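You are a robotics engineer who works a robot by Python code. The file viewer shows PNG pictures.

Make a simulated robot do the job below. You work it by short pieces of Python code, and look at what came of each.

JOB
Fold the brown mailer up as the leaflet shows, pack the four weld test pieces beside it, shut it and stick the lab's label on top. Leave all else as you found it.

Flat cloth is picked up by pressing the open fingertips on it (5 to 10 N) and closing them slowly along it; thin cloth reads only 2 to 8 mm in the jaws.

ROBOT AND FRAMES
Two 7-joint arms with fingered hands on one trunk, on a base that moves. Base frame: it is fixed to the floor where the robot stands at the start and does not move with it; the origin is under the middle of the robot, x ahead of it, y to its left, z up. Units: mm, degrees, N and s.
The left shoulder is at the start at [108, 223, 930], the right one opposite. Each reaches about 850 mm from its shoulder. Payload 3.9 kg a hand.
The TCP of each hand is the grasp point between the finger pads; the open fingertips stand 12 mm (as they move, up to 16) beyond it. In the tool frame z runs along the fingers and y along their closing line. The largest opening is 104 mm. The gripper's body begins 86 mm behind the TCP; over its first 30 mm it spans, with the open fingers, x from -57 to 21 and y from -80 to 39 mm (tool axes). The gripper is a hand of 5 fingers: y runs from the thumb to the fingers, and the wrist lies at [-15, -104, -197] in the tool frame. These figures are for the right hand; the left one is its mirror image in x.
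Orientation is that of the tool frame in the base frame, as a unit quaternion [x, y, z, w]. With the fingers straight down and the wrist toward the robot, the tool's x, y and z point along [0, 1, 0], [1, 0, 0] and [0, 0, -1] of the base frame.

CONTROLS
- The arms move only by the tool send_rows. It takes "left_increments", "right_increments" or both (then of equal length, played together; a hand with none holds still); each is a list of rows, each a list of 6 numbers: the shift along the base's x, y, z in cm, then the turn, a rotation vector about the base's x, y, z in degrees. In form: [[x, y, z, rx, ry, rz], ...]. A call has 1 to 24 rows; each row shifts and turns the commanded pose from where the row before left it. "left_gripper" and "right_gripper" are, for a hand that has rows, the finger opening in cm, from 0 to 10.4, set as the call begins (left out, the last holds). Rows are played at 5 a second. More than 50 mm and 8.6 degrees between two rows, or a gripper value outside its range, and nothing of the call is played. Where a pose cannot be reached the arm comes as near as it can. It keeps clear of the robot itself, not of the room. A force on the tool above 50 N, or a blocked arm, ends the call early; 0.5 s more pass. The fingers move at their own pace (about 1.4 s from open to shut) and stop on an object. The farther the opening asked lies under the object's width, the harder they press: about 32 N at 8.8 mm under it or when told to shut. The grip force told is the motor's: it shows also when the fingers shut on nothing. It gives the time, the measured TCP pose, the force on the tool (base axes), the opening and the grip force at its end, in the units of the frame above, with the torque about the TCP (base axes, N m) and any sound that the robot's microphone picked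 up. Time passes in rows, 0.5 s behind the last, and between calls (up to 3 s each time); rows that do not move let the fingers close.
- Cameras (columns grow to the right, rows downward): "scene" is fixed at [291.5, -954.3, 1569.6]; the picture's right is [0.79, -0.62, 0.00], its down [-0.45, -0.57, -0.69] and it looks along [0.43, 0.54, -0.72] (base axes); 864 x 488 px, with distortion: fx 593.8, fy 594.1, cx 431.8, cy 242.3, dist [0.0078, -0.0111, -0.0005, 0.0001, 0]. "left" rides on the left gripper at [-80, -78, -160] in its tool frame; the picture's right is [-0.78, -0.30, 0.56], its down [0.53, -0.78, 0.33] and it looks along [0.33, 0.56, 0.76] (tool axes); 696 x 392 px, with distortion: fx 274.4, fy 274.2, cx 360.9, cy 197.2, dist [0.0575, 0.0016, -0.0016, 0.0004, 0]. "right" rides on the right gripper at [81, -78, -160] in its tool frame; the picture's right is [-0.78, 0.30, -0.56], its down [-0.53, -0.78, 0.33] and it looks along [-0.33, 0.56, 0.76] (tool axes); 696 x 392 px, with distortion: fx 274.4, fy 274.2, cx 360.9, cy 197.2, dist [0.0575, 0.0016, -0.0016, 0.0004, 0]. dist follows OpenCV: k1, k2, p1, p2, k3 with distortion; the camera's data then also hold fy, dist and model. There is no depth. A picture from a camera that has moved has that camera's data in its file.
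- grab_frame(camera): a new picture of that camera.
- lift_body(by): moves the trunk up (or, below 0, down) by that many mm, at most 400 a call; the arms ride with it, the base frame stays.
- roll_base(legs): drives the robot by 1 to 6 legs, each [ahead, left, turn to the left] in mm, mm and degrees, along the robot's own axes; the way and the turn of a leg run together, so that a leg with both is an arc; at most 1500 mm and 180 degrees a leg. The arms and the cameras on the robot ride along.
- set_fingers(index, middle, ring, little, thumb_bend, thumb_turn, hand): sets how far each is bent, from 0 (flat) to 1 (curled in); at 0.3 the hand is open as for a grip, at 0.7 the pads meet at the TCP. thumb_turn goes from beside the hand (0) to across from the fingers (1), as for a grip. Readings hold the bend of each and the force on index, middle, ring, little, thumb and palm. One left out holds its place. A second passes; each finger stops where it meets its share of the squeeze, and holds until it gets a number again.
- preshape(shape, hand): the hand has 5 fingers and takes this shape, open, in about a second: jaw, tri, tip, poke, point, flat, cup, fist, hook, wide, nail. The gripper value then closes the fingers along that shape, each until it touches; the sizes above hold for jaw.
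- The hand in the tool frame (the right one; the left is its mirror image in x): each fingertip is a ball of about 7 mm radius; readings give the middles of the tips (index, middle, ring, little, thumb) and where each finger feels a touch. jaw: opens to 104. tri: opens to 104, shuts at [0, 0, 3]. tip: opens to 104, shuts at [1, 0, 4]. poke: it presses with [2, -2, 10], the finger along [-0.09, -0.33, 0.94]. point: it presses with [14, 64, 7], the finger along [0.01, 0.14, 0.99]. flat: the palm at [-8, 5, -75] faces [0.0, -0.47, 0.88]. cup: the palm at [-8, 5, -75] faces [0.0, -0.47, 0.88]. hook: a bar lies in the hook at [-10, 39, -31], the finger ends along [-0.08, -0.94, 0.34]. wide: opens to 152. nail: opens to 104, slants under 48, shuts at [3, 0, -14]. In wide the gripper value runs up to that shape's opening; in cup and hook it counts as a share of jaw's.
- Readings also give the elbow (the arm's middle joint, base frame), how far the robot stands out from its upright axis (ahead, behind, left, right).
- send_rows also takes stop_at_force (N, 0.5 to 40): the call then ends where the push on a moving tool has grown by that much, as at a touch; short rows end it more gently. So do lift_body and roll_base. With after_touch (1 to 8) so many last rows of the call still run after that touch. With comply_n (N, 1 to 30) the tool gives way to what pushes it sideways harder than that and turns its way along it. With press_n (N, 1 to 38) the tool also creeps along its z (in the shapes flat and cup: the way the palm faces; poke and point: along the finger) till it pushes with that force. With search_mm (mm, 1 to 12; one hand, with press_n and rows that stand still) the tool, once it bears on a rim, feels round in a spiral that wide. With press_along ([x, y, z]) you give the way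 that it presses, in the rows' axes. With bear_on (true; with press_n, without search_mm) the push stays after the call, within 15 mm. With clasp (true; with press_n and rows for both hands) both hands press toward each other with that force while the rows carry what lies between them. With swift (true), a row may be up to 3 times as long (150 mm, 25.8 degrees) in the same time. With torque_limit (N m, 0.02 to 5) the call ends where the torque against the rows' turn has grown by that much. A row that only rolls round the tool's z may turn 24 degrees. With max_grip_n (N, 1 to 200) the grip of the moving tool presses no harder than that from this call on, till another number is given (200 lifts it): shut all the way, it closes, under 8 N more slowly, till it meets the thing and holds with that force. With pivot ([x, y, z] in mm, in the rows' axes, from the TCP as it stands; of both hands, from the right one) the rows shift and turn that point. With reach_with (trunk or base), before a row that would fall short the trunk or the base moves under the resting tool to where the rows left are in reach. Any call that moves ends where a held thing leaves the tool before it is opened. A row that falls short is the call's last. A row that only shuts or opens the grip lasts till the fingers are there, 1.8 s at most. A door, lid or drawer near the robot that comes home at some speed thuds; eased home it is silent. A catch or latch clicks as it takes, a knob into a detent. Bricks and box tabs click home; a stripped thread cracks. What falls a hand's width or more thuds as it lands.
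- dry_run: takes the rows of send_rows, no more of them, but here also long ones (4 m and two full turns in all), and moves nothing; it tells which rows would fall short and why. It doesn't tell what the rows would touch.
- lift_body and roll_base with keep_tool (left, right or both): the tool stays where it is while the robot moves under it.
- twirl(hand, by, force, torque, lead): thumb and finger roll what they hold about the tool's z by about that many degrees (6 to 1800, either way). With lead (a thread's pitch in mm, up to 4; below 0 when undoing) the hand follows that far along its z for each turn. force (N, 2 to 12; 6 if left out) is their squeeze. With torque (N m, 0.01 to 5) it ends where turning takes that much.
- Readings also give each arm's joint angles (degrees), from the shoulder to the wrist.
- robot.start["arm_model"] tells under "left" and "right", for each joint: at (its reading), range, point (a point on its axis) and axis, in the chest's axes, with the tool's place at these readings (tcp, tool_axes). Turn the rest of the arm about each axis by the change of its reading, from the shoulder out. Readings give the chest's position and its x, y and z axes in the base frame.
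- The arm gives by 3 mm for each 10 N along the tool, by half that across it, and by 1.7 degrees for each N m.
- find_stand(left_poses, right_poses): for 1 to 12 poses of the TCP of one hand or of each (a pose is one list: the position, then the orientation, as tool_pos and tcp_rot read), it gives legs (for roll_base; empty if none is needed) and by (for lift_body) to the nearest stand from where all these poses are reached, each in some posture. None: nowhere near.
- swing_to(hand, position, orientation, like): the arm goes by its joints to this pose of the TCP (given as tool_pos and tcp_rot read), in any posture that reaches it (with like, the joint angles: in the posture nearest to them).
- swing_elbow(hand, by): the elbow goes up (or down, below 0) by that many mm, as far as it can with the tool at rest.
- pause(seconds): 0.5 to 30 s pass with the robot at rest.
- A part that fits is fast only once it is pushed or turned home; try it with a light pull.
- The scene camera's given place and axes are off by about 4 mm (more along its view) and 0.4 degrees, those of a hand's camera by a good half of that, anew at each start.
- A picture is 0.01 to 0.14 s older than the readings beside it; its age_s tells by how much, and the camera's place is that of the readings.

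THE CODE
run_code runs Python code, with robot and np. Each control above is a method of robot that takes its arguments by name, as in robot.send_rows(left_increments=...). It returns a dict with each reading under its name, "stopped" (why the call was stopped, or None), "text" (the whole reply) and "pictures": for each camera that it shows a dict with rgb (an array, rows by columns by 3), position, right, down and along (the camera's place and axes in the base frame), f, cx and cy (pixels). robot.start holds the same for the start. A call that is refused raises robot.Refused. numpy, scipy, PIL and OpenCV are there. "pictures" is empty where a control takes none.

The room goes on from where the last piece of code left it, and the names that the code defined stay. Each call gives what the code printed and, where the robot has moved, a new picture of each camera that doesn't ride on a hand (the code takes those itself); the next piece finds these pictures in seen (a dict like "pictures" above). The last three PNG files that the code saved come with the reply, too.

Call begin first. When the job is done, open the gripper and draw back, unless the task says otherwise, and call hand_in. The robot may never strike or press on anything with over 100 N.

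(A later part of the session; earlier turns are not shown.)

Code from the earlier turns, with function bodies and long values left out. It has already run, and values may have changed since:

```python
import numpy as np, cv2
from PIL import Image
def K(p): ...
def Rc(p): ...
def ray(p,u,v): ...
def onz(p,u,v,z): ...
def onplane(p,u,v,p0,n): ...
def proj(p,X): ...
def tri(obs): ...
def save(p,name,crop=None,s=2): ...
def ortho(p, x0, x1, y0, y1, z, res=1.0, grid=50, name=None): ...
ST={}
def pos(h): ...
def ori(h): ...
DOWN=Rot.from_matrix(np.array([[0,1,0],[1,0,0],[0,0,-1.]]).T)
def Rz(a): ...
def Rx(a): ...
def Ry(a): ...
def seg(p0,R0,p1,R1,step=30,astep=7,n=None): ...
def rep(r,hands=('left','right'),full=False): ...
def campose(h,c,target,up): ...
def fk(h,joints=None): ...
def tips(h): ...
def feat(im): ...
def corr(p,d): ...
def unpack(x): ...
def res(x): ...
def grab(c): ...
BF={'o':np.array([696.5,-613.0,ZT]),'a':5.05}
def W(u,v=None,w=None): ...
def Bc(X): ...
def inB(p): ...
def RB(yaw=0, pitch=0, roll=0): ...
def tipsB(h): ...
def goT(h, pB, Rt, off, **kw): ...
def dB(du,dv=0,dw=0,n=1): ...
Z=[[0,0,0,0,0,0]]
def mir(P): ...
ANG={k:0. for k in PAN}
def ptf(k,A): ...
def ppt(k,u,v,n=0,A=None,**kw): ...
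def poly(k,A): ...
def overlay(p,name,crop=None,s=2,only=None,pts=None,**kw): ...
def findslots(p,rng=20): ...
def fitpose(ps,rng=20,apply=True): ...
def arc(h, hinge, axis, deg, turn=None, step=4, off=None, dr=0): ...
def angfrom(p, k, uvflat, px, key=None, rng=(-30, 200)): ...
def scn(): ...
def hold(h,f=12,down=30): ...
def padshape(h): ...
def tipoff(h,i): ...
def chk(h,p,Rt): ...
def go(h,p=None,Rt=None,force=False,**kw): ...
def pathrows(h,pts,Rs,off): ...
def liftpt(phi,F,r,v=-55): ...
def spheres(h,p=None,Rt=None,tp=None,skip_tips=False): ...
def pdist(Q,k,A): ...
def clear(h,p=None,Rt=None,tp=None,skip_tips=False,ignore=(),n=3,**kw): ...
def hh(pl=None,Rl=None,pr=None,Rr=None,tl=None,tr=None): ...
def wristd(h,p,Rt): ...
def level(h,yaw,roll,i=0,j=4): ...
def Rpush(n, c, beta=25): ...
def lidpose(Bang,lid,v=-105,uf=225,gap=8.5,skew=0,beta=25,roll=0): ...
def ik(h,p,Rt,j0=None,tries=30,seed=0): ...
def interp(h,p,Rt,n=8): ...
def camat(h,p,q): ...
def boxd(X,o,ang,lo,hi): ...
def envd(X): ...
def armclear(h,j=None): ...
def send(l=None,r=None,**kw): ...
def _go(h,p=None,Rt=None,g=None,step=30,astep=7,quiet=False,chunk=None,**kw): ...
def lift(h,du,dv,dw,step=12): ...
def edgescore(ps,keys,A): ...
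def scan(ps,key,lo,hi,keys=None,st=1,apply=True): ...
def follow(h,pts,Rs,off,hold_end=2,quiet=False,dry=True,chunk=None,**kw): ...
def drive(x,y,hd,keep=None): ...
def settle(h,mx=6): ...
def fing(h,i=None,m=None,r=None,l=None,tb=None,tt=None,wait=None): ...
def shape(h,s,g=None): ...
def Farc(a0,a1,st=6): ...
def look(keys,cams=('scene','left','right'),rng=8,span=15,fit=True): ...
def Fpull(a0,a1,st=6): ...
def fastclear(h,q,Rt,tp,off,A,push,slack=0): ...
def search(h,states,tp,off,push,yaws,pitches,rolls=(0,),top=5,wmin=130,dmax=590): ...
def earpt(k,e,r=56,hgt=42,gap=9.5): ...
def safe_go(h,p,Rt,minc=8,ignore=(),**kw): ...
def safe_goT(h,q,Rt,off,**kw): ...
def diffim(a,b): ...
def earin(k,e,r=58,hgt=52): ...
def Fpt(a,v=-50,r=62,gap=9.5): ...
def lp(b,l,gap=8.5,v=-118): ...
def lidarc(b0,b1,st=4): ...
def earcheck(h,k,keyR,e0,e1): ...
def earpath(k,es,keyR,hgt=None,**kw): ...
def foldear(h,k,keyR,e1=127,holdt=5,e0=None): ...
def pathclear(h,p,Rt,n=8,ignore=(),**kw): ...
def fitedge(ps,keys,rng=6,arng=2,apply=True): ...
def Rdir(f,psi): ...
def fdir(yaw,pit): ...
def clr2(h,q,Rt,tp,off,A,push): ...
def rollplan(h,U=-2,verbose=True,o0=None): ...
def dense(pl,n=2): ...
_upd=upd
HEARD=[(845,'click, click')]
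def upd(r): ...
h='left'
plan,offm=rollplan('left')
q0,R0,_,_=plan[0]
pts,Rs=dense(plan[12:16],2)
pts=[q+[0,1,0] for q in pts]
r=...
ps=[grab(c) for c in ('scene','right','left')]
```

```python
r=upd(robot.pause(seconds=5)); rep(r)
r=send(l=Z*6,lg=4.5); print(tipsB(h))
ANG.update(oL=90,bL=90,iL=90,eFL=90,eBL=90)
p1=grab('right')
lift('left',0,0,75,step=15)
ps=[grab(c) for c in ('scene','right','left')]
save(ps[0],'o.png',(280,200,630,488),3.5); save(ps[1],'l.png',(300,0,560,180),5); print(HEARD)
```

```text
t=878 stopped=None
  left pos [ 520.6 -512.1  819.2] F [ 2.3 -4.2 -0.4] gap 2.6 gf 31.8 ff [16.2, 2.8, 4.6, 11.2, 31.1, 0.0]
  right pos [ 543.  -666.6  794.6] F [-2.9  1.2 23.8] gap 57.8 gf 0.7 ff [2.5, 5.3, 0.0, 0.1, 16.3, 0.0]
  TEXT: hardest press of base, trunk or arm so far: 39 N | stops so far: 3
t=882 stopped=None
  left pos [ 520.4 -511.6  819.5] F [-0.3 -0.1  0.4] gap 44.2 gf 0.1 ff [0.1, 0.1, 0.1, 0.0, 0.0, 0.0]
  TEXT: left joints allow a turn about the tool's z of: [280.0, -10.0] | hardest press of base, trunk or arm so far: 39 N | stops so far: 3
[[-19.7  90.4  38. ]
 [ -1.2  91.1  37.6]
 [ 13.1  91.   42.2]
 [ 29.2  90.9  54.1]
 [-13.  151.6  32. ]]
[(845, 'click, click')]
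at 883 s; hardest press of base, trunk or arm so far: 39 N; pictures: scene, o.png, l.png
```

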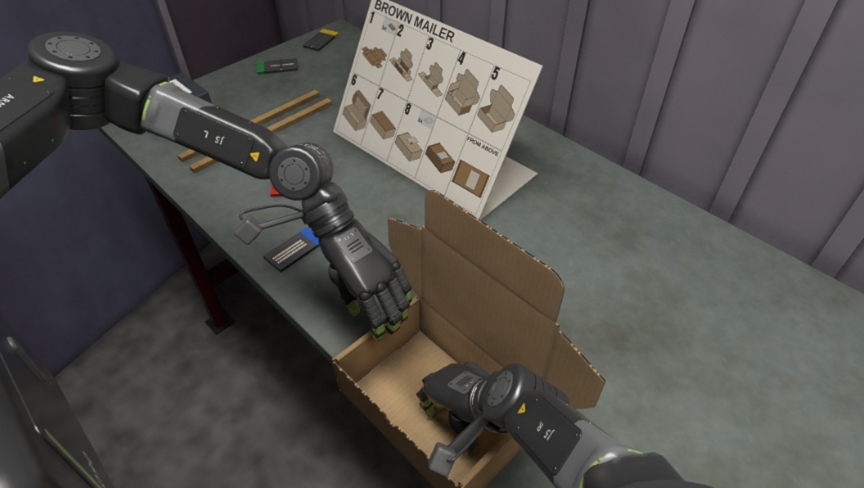

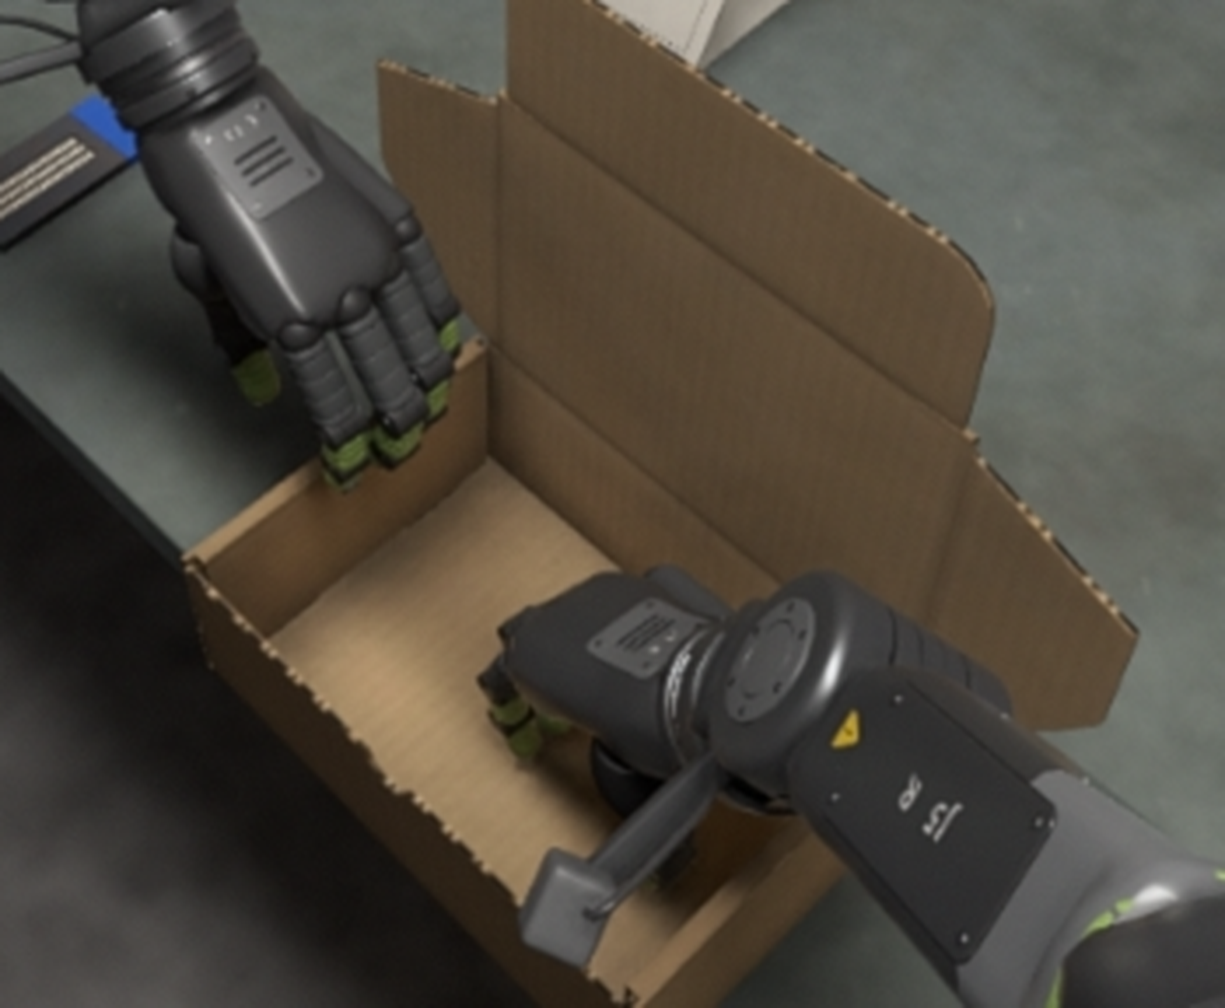

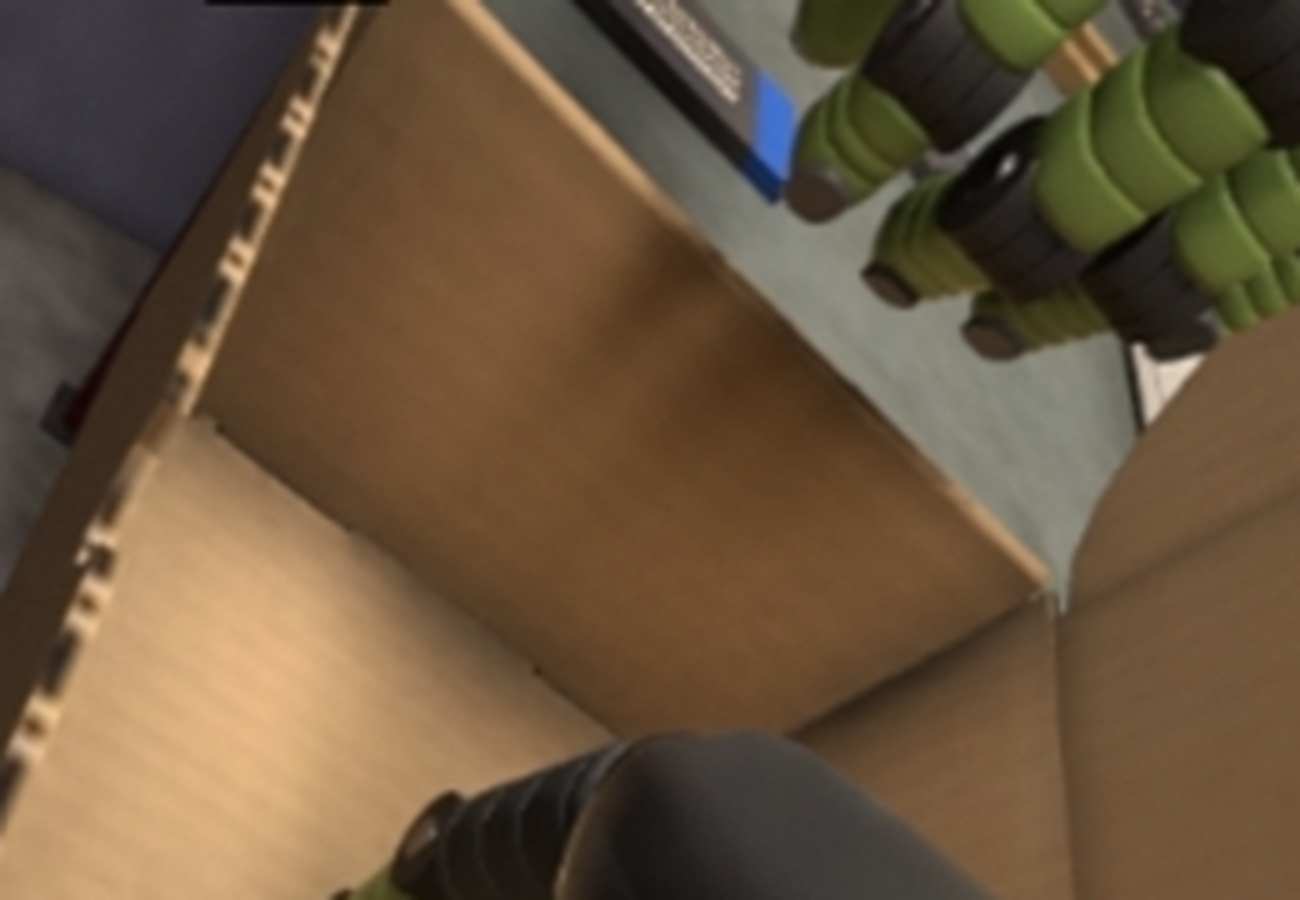

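```python
lift('left',-10,60,15,step=20)
lift('right',0,0,25)
r=upd(robot.pause(seconds=1))
safe_go('right',W(-10,45,34),ori('right'),minc=5,step=15)
print(clear('right'))
hold('right',25,26)
r=upd(robot.pause(seconds=2)); print(HEARD)
p=grab('right'); save(p,'l.png')
```

```text
[(10, 'iL', 'pip'), (14, 'bL', 'pip'), (16, 'eBL', 'pip')]
t=894 stopped=None
  right pos [ 533.3 -583.8  794.1] F [-2.1 -2.2 24.9] gap 61.6 gf 0.1 ff [6.3, 2.3, 0.1, 0.1, 16.6, 0.0]
  TEXT: right joints allow a turn about the tool's z of: [10.0, -130.0] | hardest press of base, trunk or arm so far: 39 N | stops so far: 3
[[-10.6  86.2   9.2]
 [  5.7  84.    8.3]
 [ 22.2  82.9  13.7]
 [ 37.2  84.2  26. ]
 [-11.9   9.6   8.9]]
[(845, 'click, click')]
at 896 s; hardest press of base, trunk or arm so far: 39 N; pictures: scene, l.png
```

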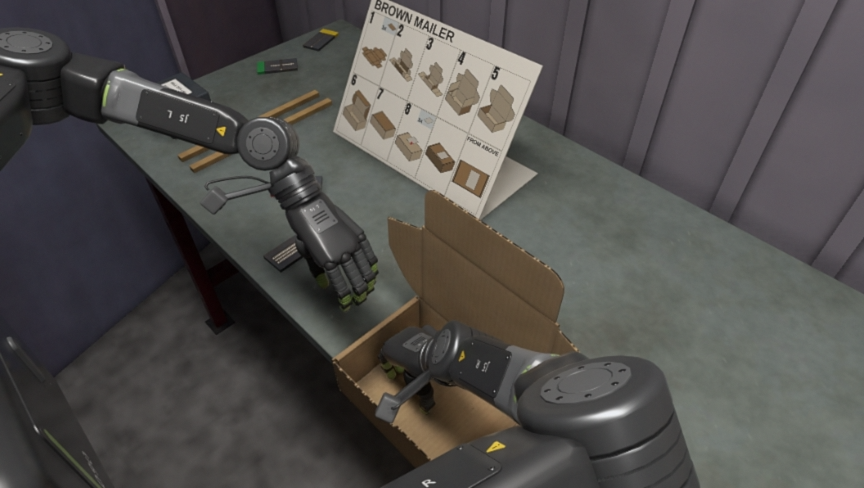

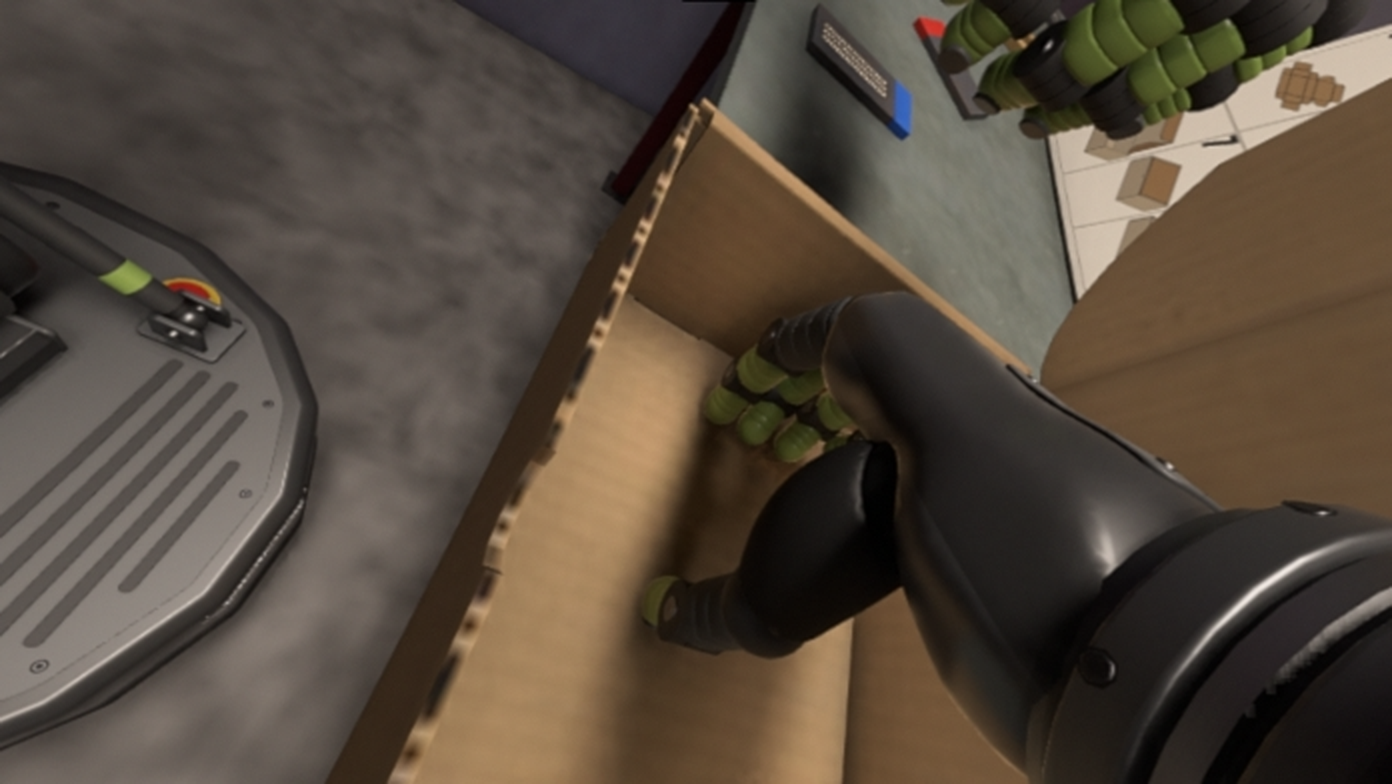

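```python
r=upd(robot.pause(seconds=10)); print(HEARD)
lift('right',0,0,20)
safe_go('right',W(-10,-37,30),ori('right'),minc=5,step=15)
hold('right',20,22)
send(l=Z*2,lg=0.0,quiet=True); settle('left')
Rt=RB(-90,0,0); offp=(tipoff('left',0)+tipoff('left',1))/2
goT('left',(-5,119.5,110),Rt,offp,quiet=True,step=15)
print(tipsB('left'))
r=send(l=dB(0,0,-26,13),stop_at_force=3)
print(tipsB('left'))
r=send(l=Z*10,press_n=10,press_along=[0,0,-1]); print(tipsB('left'),HEARD)
p=grab('right'); save(p,'l.png')
```

```text
[(845, 'click, click')]
t=914 stopped=None
  right pos [ 540.6 -667.   794.8] F [-1.3 -3.1 20.9] gap 61.6 gf 0.1 ff [8.9, 0.3, 0.0, 0.0, 12.0, 0.0]
  TEXT: right joints allow a turn about the tool's z of: [10.0, -290.0] | hardest press of base, trunk or arm so far: 39 N | stops so far: 3
[[-12.7   0.2  10.5]
 [  4.1  -0.1   9.4]
 [ 20.9  -0.6  14.4]
 [ 35.8   0.8  26.7]
 [-13.  -74.2  10.1]]
  ** t=916.2 heard: click, click
[[-13.9 122.7 111.6]
 [  2.2 120.7 111.3]
 [ 19.6 120.9 115.4]
 [ 35.5 118.8 126.5]
 [ -5.9 119.1 115.9]]
t=923 stopped=stopped in row 11 (left hand): the force on the tool changed by as much as was asked; the commanded pose now lies on the row's line, as far along as the tool got
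  left pos [ 526.7 -509.4  877.2] F [ 0.1  0.5 -0.4] gap 0.0 gf 32.6 ff [0.0, 0.1, 0.0, 0.0, 0.0, 0.1]
  TEXT: left joints allow a turn about the tool's z of: [330.0, -10.0] | hardest press of base, trunk or arm so far: 39 N | stops so far: 3 | stopped in row 11 (left hand): the force on the tool changed by as much as was asked; the commanded pose now lies on the row's line, as far along as the tool got
[[-13.8 121.9  92.8]
 [  1.3 121.1  92.8]
 [ 19.7 120.1  96.6]
 [ 35.6 118.  107.7]
 [ -8.5 115.9  97.6]]
t=925 stopped=None
  left pos [ 528.  -511.4  875.7] F [-1.9  0.2 10.4] gap 0.0 gf 31.6 ff [0.0, 0.0, 0.0, 0.1, 0.1, 0.0]
  TEXT: left joints allow a turn about the tool's z of: [330.0, -10.0] | hardest press of base, trunk or arm so far: 39 N | stops so far: 3
[[-12.7 119.8  91.3]
 [  3.9 118.8  91.7]
 [ 20.8 118.   95.1]
 [ 36.7 116.  106.2]
 [ -7.4 113.8  96.1]] [(845, 'click, click'), (916.2, 'heard: click, click')]
at 925 s; hardest press of base, trunk or arm so far: 39 N; pictures: scene, l.png
```

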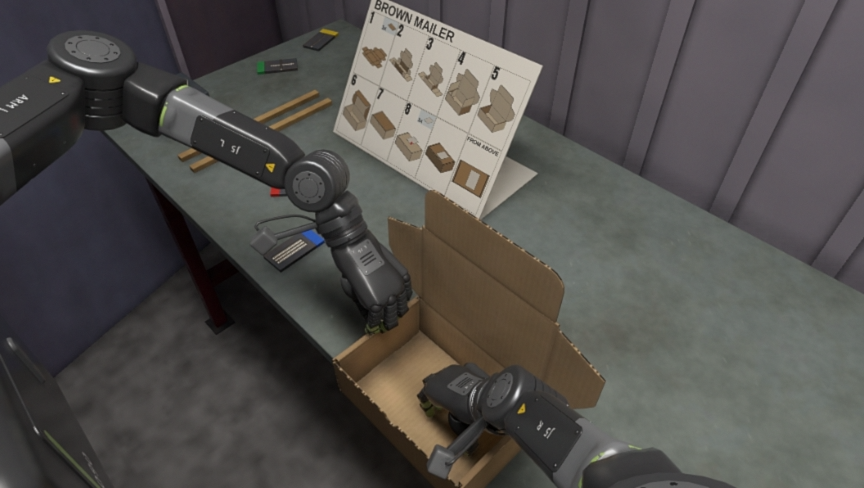

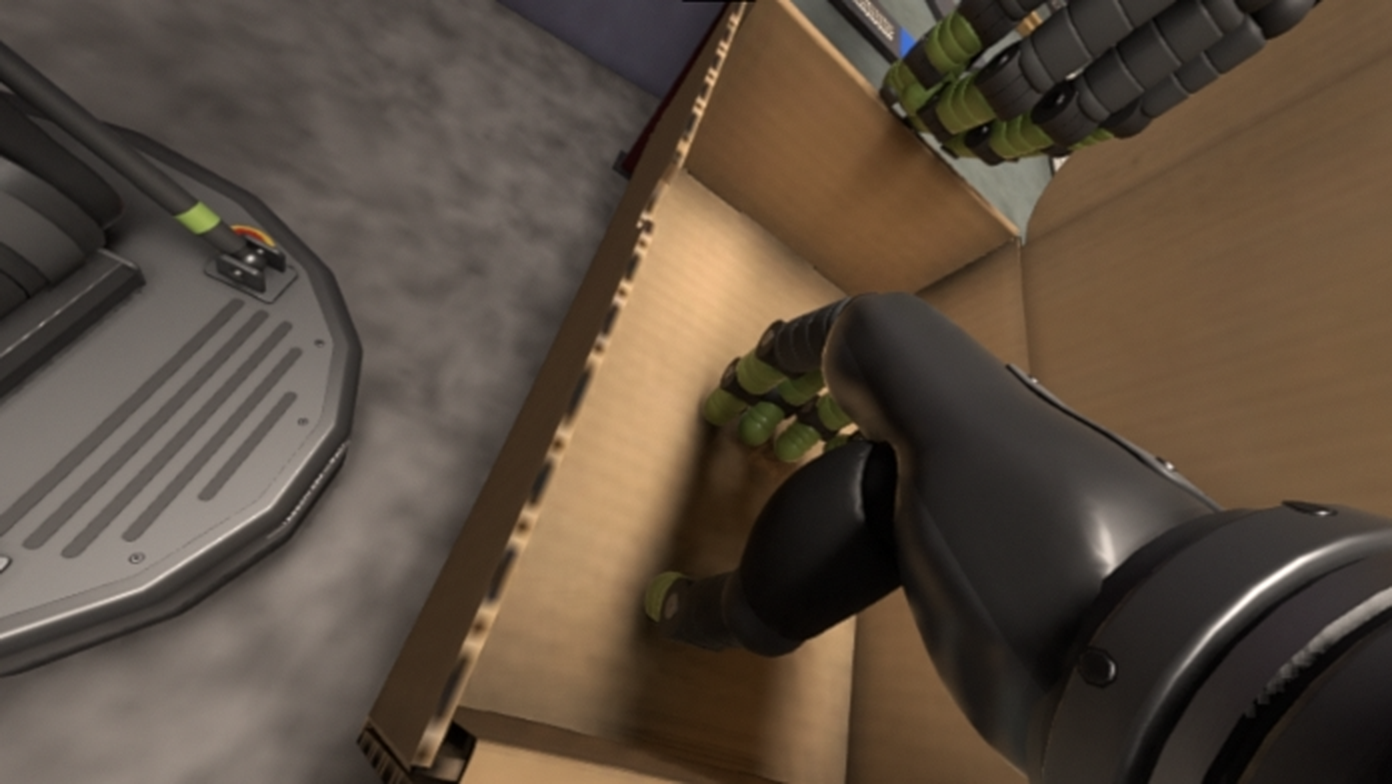

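```python
lift('left',0,0,25); lift('left',-10,60,15,step=20)
lift('right',0,0,20)
upd(robot.pause(seconds=4))
go('right',W(-10,-37,30),ori('right'),quiet=True)
hold('right',25,22)
upd(robot.pause(seconds=6)); print(HEARD)
lift('right',0,0,20)
upd(robot.pause(seconds=3)); print(HEARD)
```

```text
t=938 stopped=None
  right pos [ 541.1 -666.5  794.4] F [-2.  -4.2 25.6] gap 60.1 gf 0.1 ff [12.3, 2.0, 0.0, 0.0, 11.4, 0.1]
  TEXT: right joints allow a turn about the tool's z of: [10.0, -290.0] | hardest press of base, trunk or arm so far: 39 N | stops so far: 3
[[-11.6   2.1   9.1]
 [  6.    2.1   9.3]
 [ 21.4  -0.2  14.3]
 [ 36.3   1.2  26.6]
 [-12.5 -74.4   9.6]]
[(845, 'click, click'), (916.2, 'heard: click, click')]
[(845, 'click, click'), (916.2, 'heard: click, click')]
at 948 s; hardest press of base, trunk or arm so far: 39 N; pictures: scene
```

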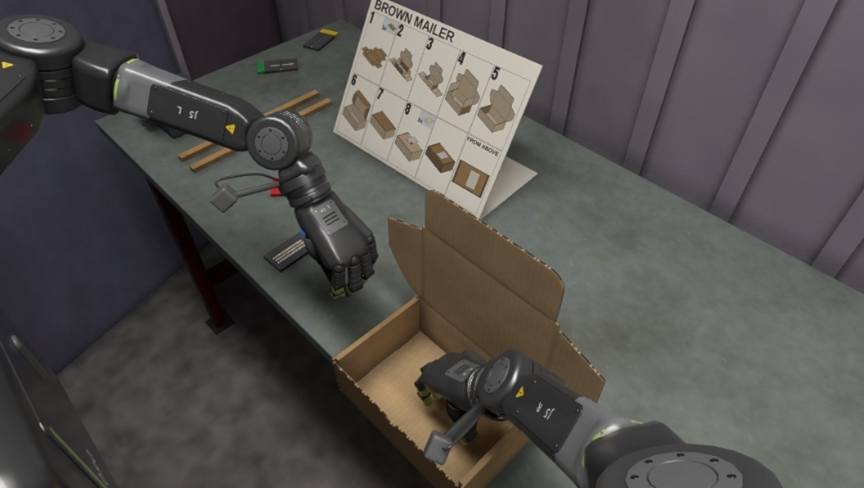

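```python
safe_go('right',W(-15,-30,125),ori('right'),minc=5)
safe_go('right',W(-150,-230,170),RB(45,10,0),minc=5)
print(ST['right_elbow'],ST['right_joint angles'],armclear('right'))
send(l=Z*2,lg=4.5,quiet=True); settle('left')
Rt=RB(-90,3,0)
safe_go('left',W(-14,119.5,115),Rt,minc=5)
safe_go('left',W(-14,119.5,45),Rt,minc=3,step=15)
r=send(l=Z*8,lg=0.0,max_grip_n=12); print(tipsB('left'))
p0=pos('left')
r=send(l=dB(80,0,0.5,16),stop_at_force=6)
d=pos('left')-p0; BF['o']=BF['o']+[d[0],d[1],0]
r=send(l=Z*5,lg=4.5,max_grip_n=200,quiet=True)
lift('left',0,0,75,step=15)
ps=[grab(c) for c in ('scene','right','left')]
fitedge(ps,['floor','F','B','oR','oL','bL','bR','lid'],4,2); print(BF,HEARD)
overlay(ps[0],'o.png',(250,120,730,488),2.5);
```

```text
[103.4, -1165.4, 1175.2] [108.6, 108.3, -125.7, 139.8, -94.0, 36.8, 160.5] [(328, 'neigh'), (339, 'table')]
t=961 stopped=None
  left pos [ 520.9 -514.4  826.2] F [-0.5 -0.2 -0.3] gap 5.5 gf 11.9 ff [6.4, 2.2, 1.8, 0.0, 10.4, 0.0]
  TEXT: left joints allow a turn about the tool's z of: [350.0, -10.0] | hardest press of base, trunk or arm so far: 39 N | stops so far: 3
[[-19.2 110.   41.8]
 [ -2.6 111.8  43.1]
 [ 13.7 113.4  45.4]
 [ 28.1 114.   57.7]
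 [-14.8 129.8  41.4]]
t=965 stopped=None
  left pos [ 599.9 -504.1  825.8] F [-1.1  0.   0.8] gap 4.8 gf 12.4 ff [6.0, 2.9, 1.7, 0.4, 11.3, 0.1]
  TEXT: left joints allow a turn about the tool's z of: [340.0, -20.0] | hardest press of base, trunk or arm so far: 39 N | stops so far: 3
fitedge [10.   1.9  5.1] score 0.56 from 0.32
{'o': array([ 635.1, -617.6,  781. ]), 'a': np.float64(11.003321730296648)} [(845, 'click, click'), (916.2, 'heard: click, click')]
at 969 s; hardest press of base, trunk or arm so far: 39 N; pictures: scene, o.png
```

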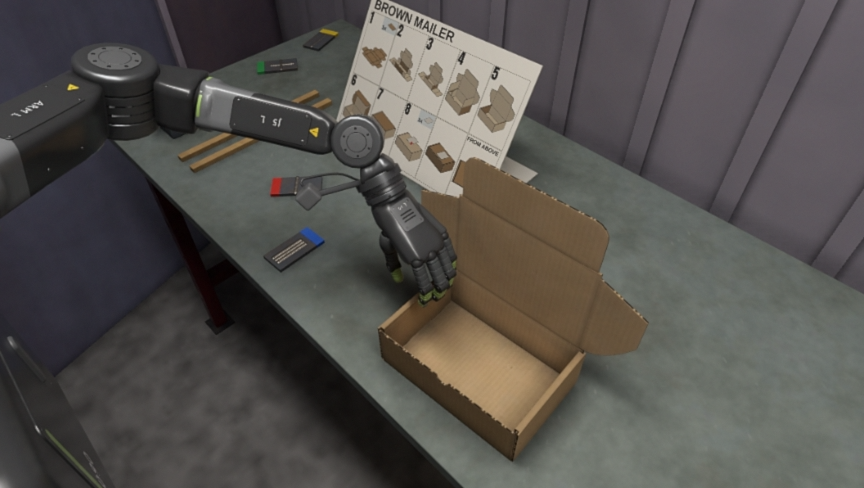

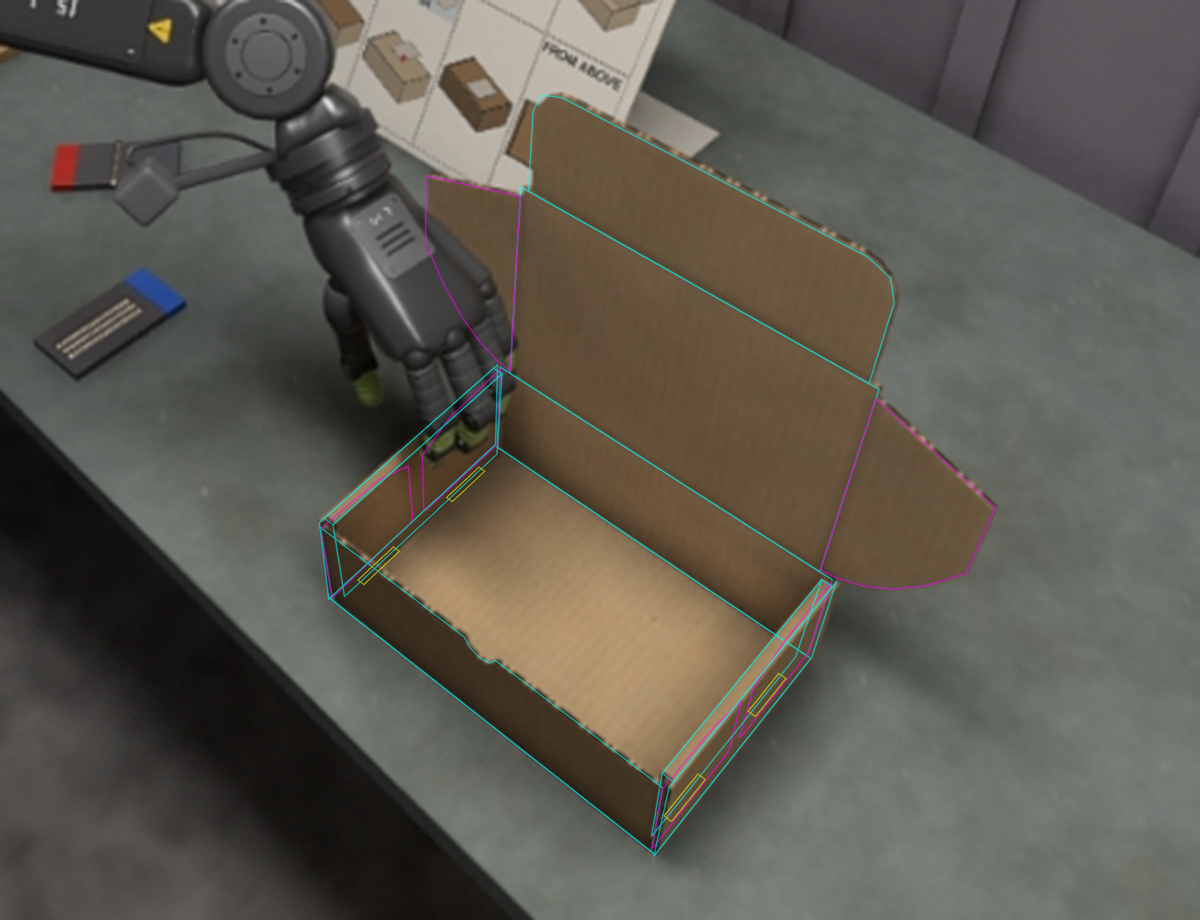

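```python
lift('left',-15,30,30,step=20)
send(l=Z*2,lg=8.0,quiet=True)
safe_go('left',[570,-235,880],Rz(-80)*DOWN)
print(armclear('left'),ST['left_elbow'])
pL=grab('left'); pS=scn()
save(pL,'l.png')
a=ortho(pL,470,720,-300,0,790,0.3,grid=20); b=ortho(pS,470,720,-300,0,790,0.3,grid=20)
Image.fromarray(np.hstack([a,b])).save('o.png')
```

```text
[(241, 'table'), (306, 'leaflet')] [276.1, -112.9, 1164.7]
at 974 s; hardest press of base, trunk or arm so far: 39 N; pictures: scene, l.png, o.png
```

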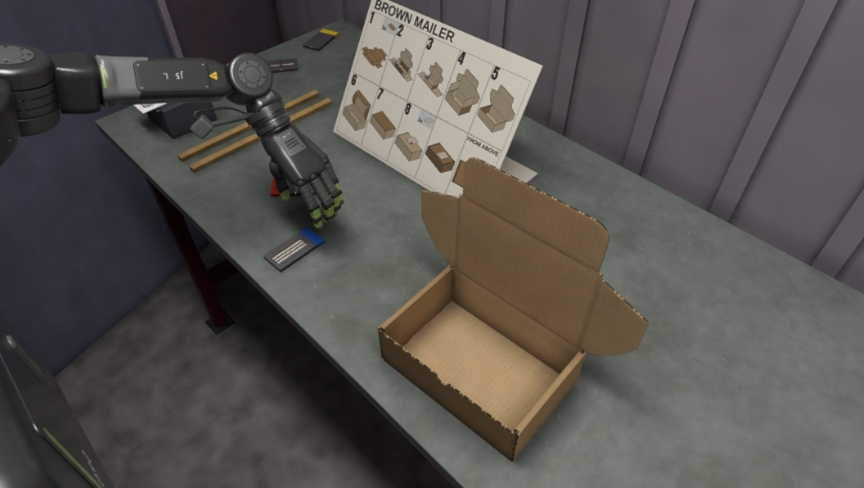

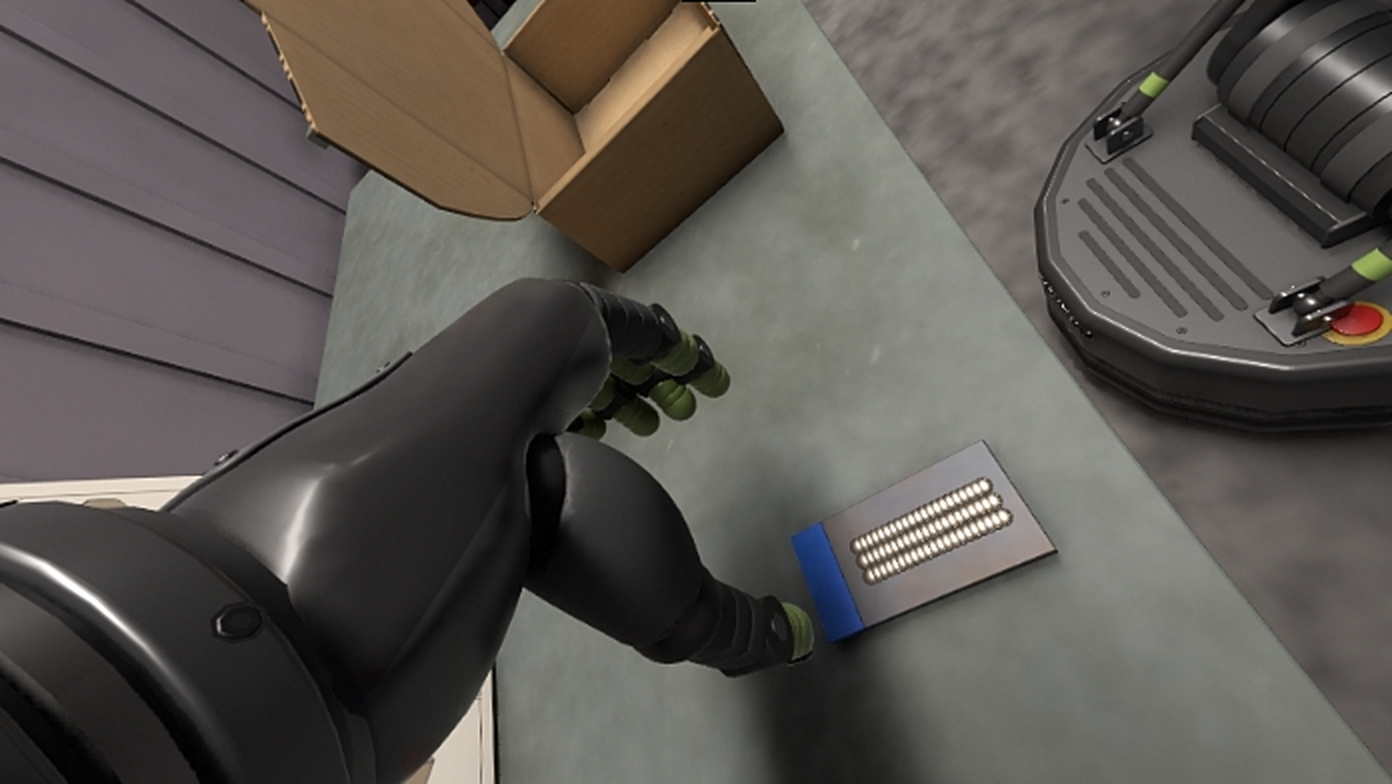

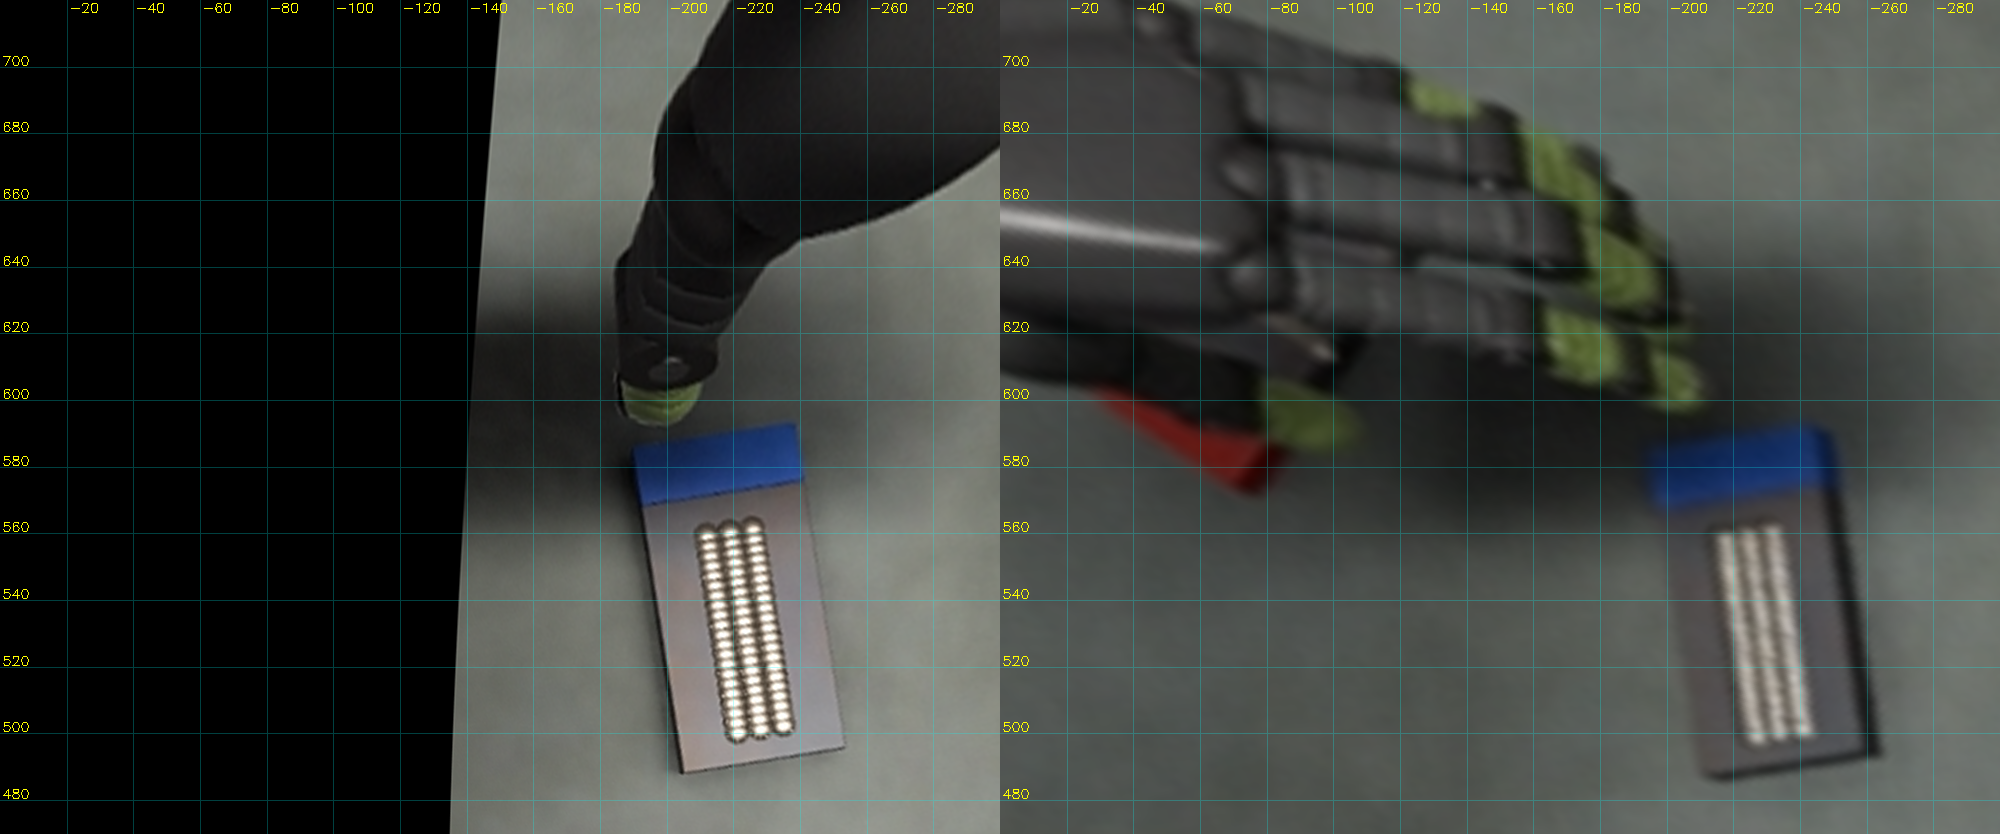

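```python
def levelW(h,yaw,i=0,j=4):
    tp=np.array(ST[h+'_fingertips']); ps=np.arange(-10,10,.25); f=lambda q:Rz(yaw)*Ry(-q)*DOWN
    d=[abs(f(q).apply((tp[0]+tp[1])/2-tp[j])[2]) for q in ps]; return f(ps[int(np.argmin(d))])
def pick(h,c,yaw,gap=6.4,grip=200,press=4):
    send(**{h[0]:Z*3,h[0]+'g':gap},quiet=True); settle(h)
    Rt=levelW(h,yaw); sg=1 if h=='left' else -1; tp=np.array(ST[h+'_fingertips']); off=np.array([2.*sg,(tp[0,1]+tp[1,1])/4+tp[4,1]/2,3.5])
    go(h,np.array([c[0],c[1],781+45])-Rt.apply(off),Rt,quiet=True,step=20)
    go(h,np.array([c[0],c[1],781+20])-Rt.apply(off),Rt,quiet=True,step=10)
    e=np.array([c[0],c[1],781+20])-(pos(h)+ori(h).apply(off))
    r=send(**{h[0]:[[e[0]/10,e[1]/10,0,0,0,0]]+[[0,0,-.2,0,0,0]]*9},stop_at_force=2,quiet=True)
    print('touch',r['stopped'] is not None,tips(h)[[0,1,4]].round(1).tolist())
    if tips(h)[[0,1,4],2].min()>781+10.5: raise RuntimeError('tips too high')
    send(**{h[0]:Z*4},press_n=press,press_along=[0,0,-1],quiet=True)
    r=send(**{h[0]:Z*9,h[0]+'g':0.0},press_n=press,press_along=[0,0,-1],max_grip_n=grip); print(tips(h)[[0,1,2,4]].round(1).tolist(),ST[h+'_touch'])
    r=send(**{h[0]:[[0,0,.3,0,0,0]]*4+Z*5}); print(ST.get(h+'_mean force'))
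pick('left',(540.7,-222),8.6-90)
save(grab('left'),'l.png')
```

```text
touch True [[537.6, -260.6, 789.6], [555.0, -258.2, 789.0], [532.9, -182.3, 789.4]]
t=984 stopped=None
  left pos [ 538.6 -221.4  792.7] F [-0.2  1.6  3.8] gap 37.3 gf 32.0 ff [19.9, 7.3, 3.6, 0.0, 32.3, 0.1]
  TEXT: left joints allow a turn about the tool's z of: [290.0, -50.0] | hardest press of base, trunk or arm so far: 39 N | stops so far: 3
[[535.0, -251.7, 789.5], [554.3, -248.3, 790.3], [569.3, -242.6, 793.1], [534.0, -192.5, 789.1]] [[-7.7, 24.5, 3.3], [12.0, 23.6, 4.0], [27.1, 24.6, 3.8], None, [-0.5, -25.0, 2.8]]
t=986 stopped=None
  left pos [ 537.6 -220.7  802. ] F [ 0.3  0.  -3.2] gap 27.0 gf 32.5 ff [15.6, 8.9, 0.0, 0.0, 25.5, 0.0]
  TEXT: left joints allow a turn about the tool's z of: [290.0, -50.0] | hardest press of base, trunk or arm so far: 39 N | stops so far: 3
[-0.1, 0.23, -2.9]
at 986 s; hardest press of base, trunk or arm so far: 39 N; pictures: scene, l.png
```

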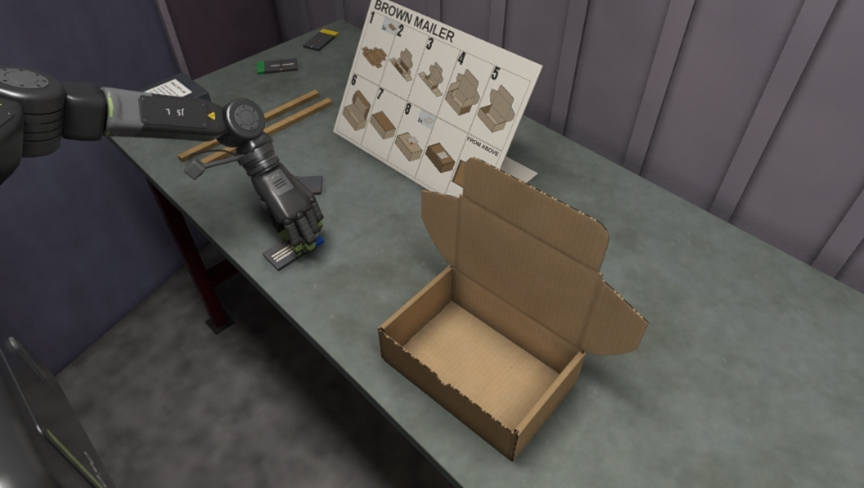

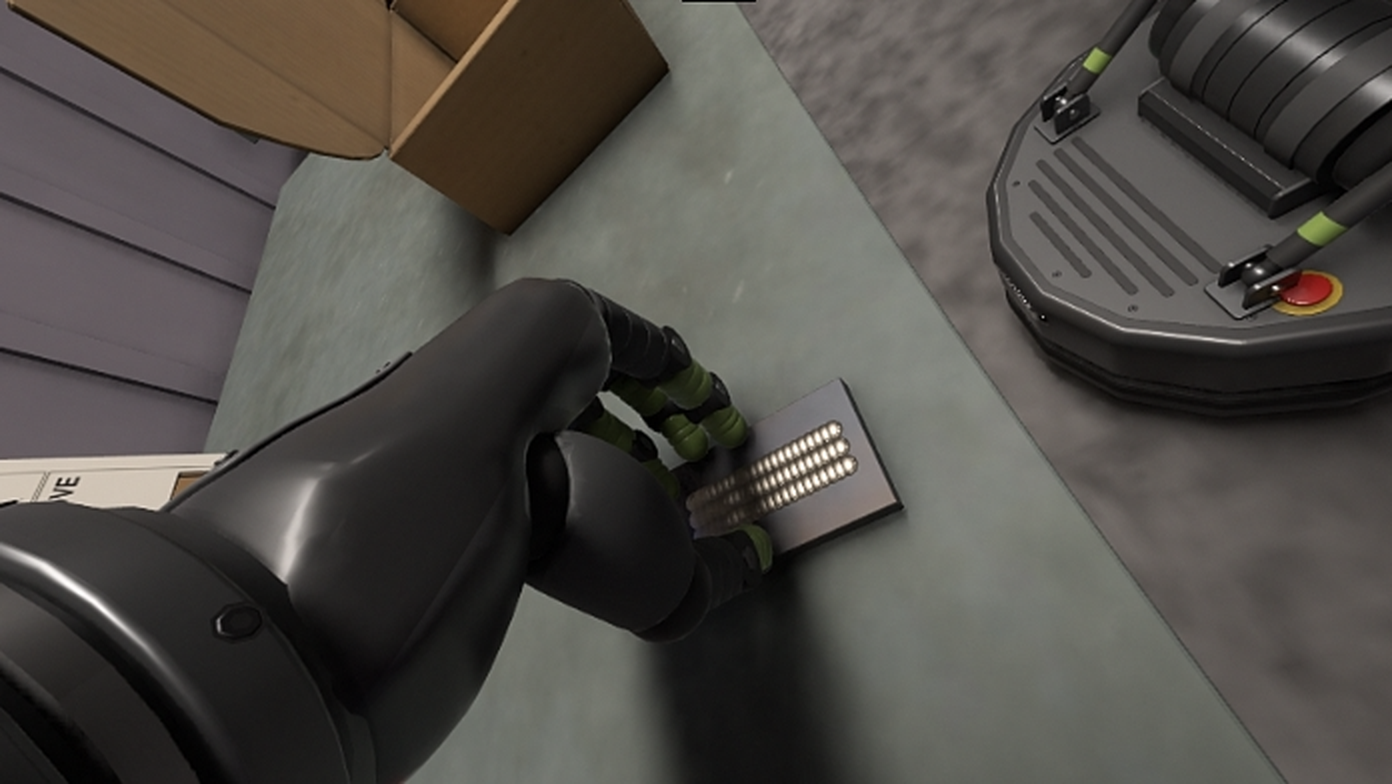

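```python
for i in range(3):
    r=upd(robot.pause(seconds=1.5)); print(ST['left_fingertips'],ST['left_touch'],ST['left_finger forces'],ST['left_mean force'])
p=grab('left'); save(p,'l.png',(300,160,480,320),6)
save(scn(),'o.png',(240,190,360,290),8)
```

```text
[[-5.5, 22.9, 4.0], [12.3, 27.5, 4.1], [27.1, 16.1, 0.3], [41.4, 19.9, -12.0], [1.7, -21.7, 1.3]] [[-3.9, 24.9, 12.3], [15.0, 26.0, 12.1], None, None, [8.1, -23.9, 10.1]] [15.3, 8.9, 0.0, 0.0, 25.5, 0.1] [0.15, 0.06, -3.18]
[[-5.5, 22.9, 4.0], [12.3, 27.5, 4.1], [27.1, 16.1, 0.3], [41.4, 19.9, -12.0], [1.7, -21.7, 1.3]] [[-4.5, 25.1, 11.4], [15.6, 25.6, 11.8], None, None, [8.0, -24.1, 10.0]] [15.4, 8.9, 0.1, 0.1, 25.5, 0.0] [0.08, -0.05, -3.0]
[[-5.5, 22.9, 4.0], [12.3, 27.5, 4.1], [27.1, 16.1, 0.3], [41.4, 19.9, -12.0], [1.7, -21.7, 1.3]] [[-4.1, 25.2, 12.2], [15.6, 26.2, 11.8], None, None, [7.9, -24.0, 10.2]] [15.4, 8.9, 0.0, 0.1, 25.5, 0.0] [-0.25, 0.03, -3.02]
at 991 s; hardest press of base, trunk or arm so far: 39 N; pictures: scene, l.png, o.png
```

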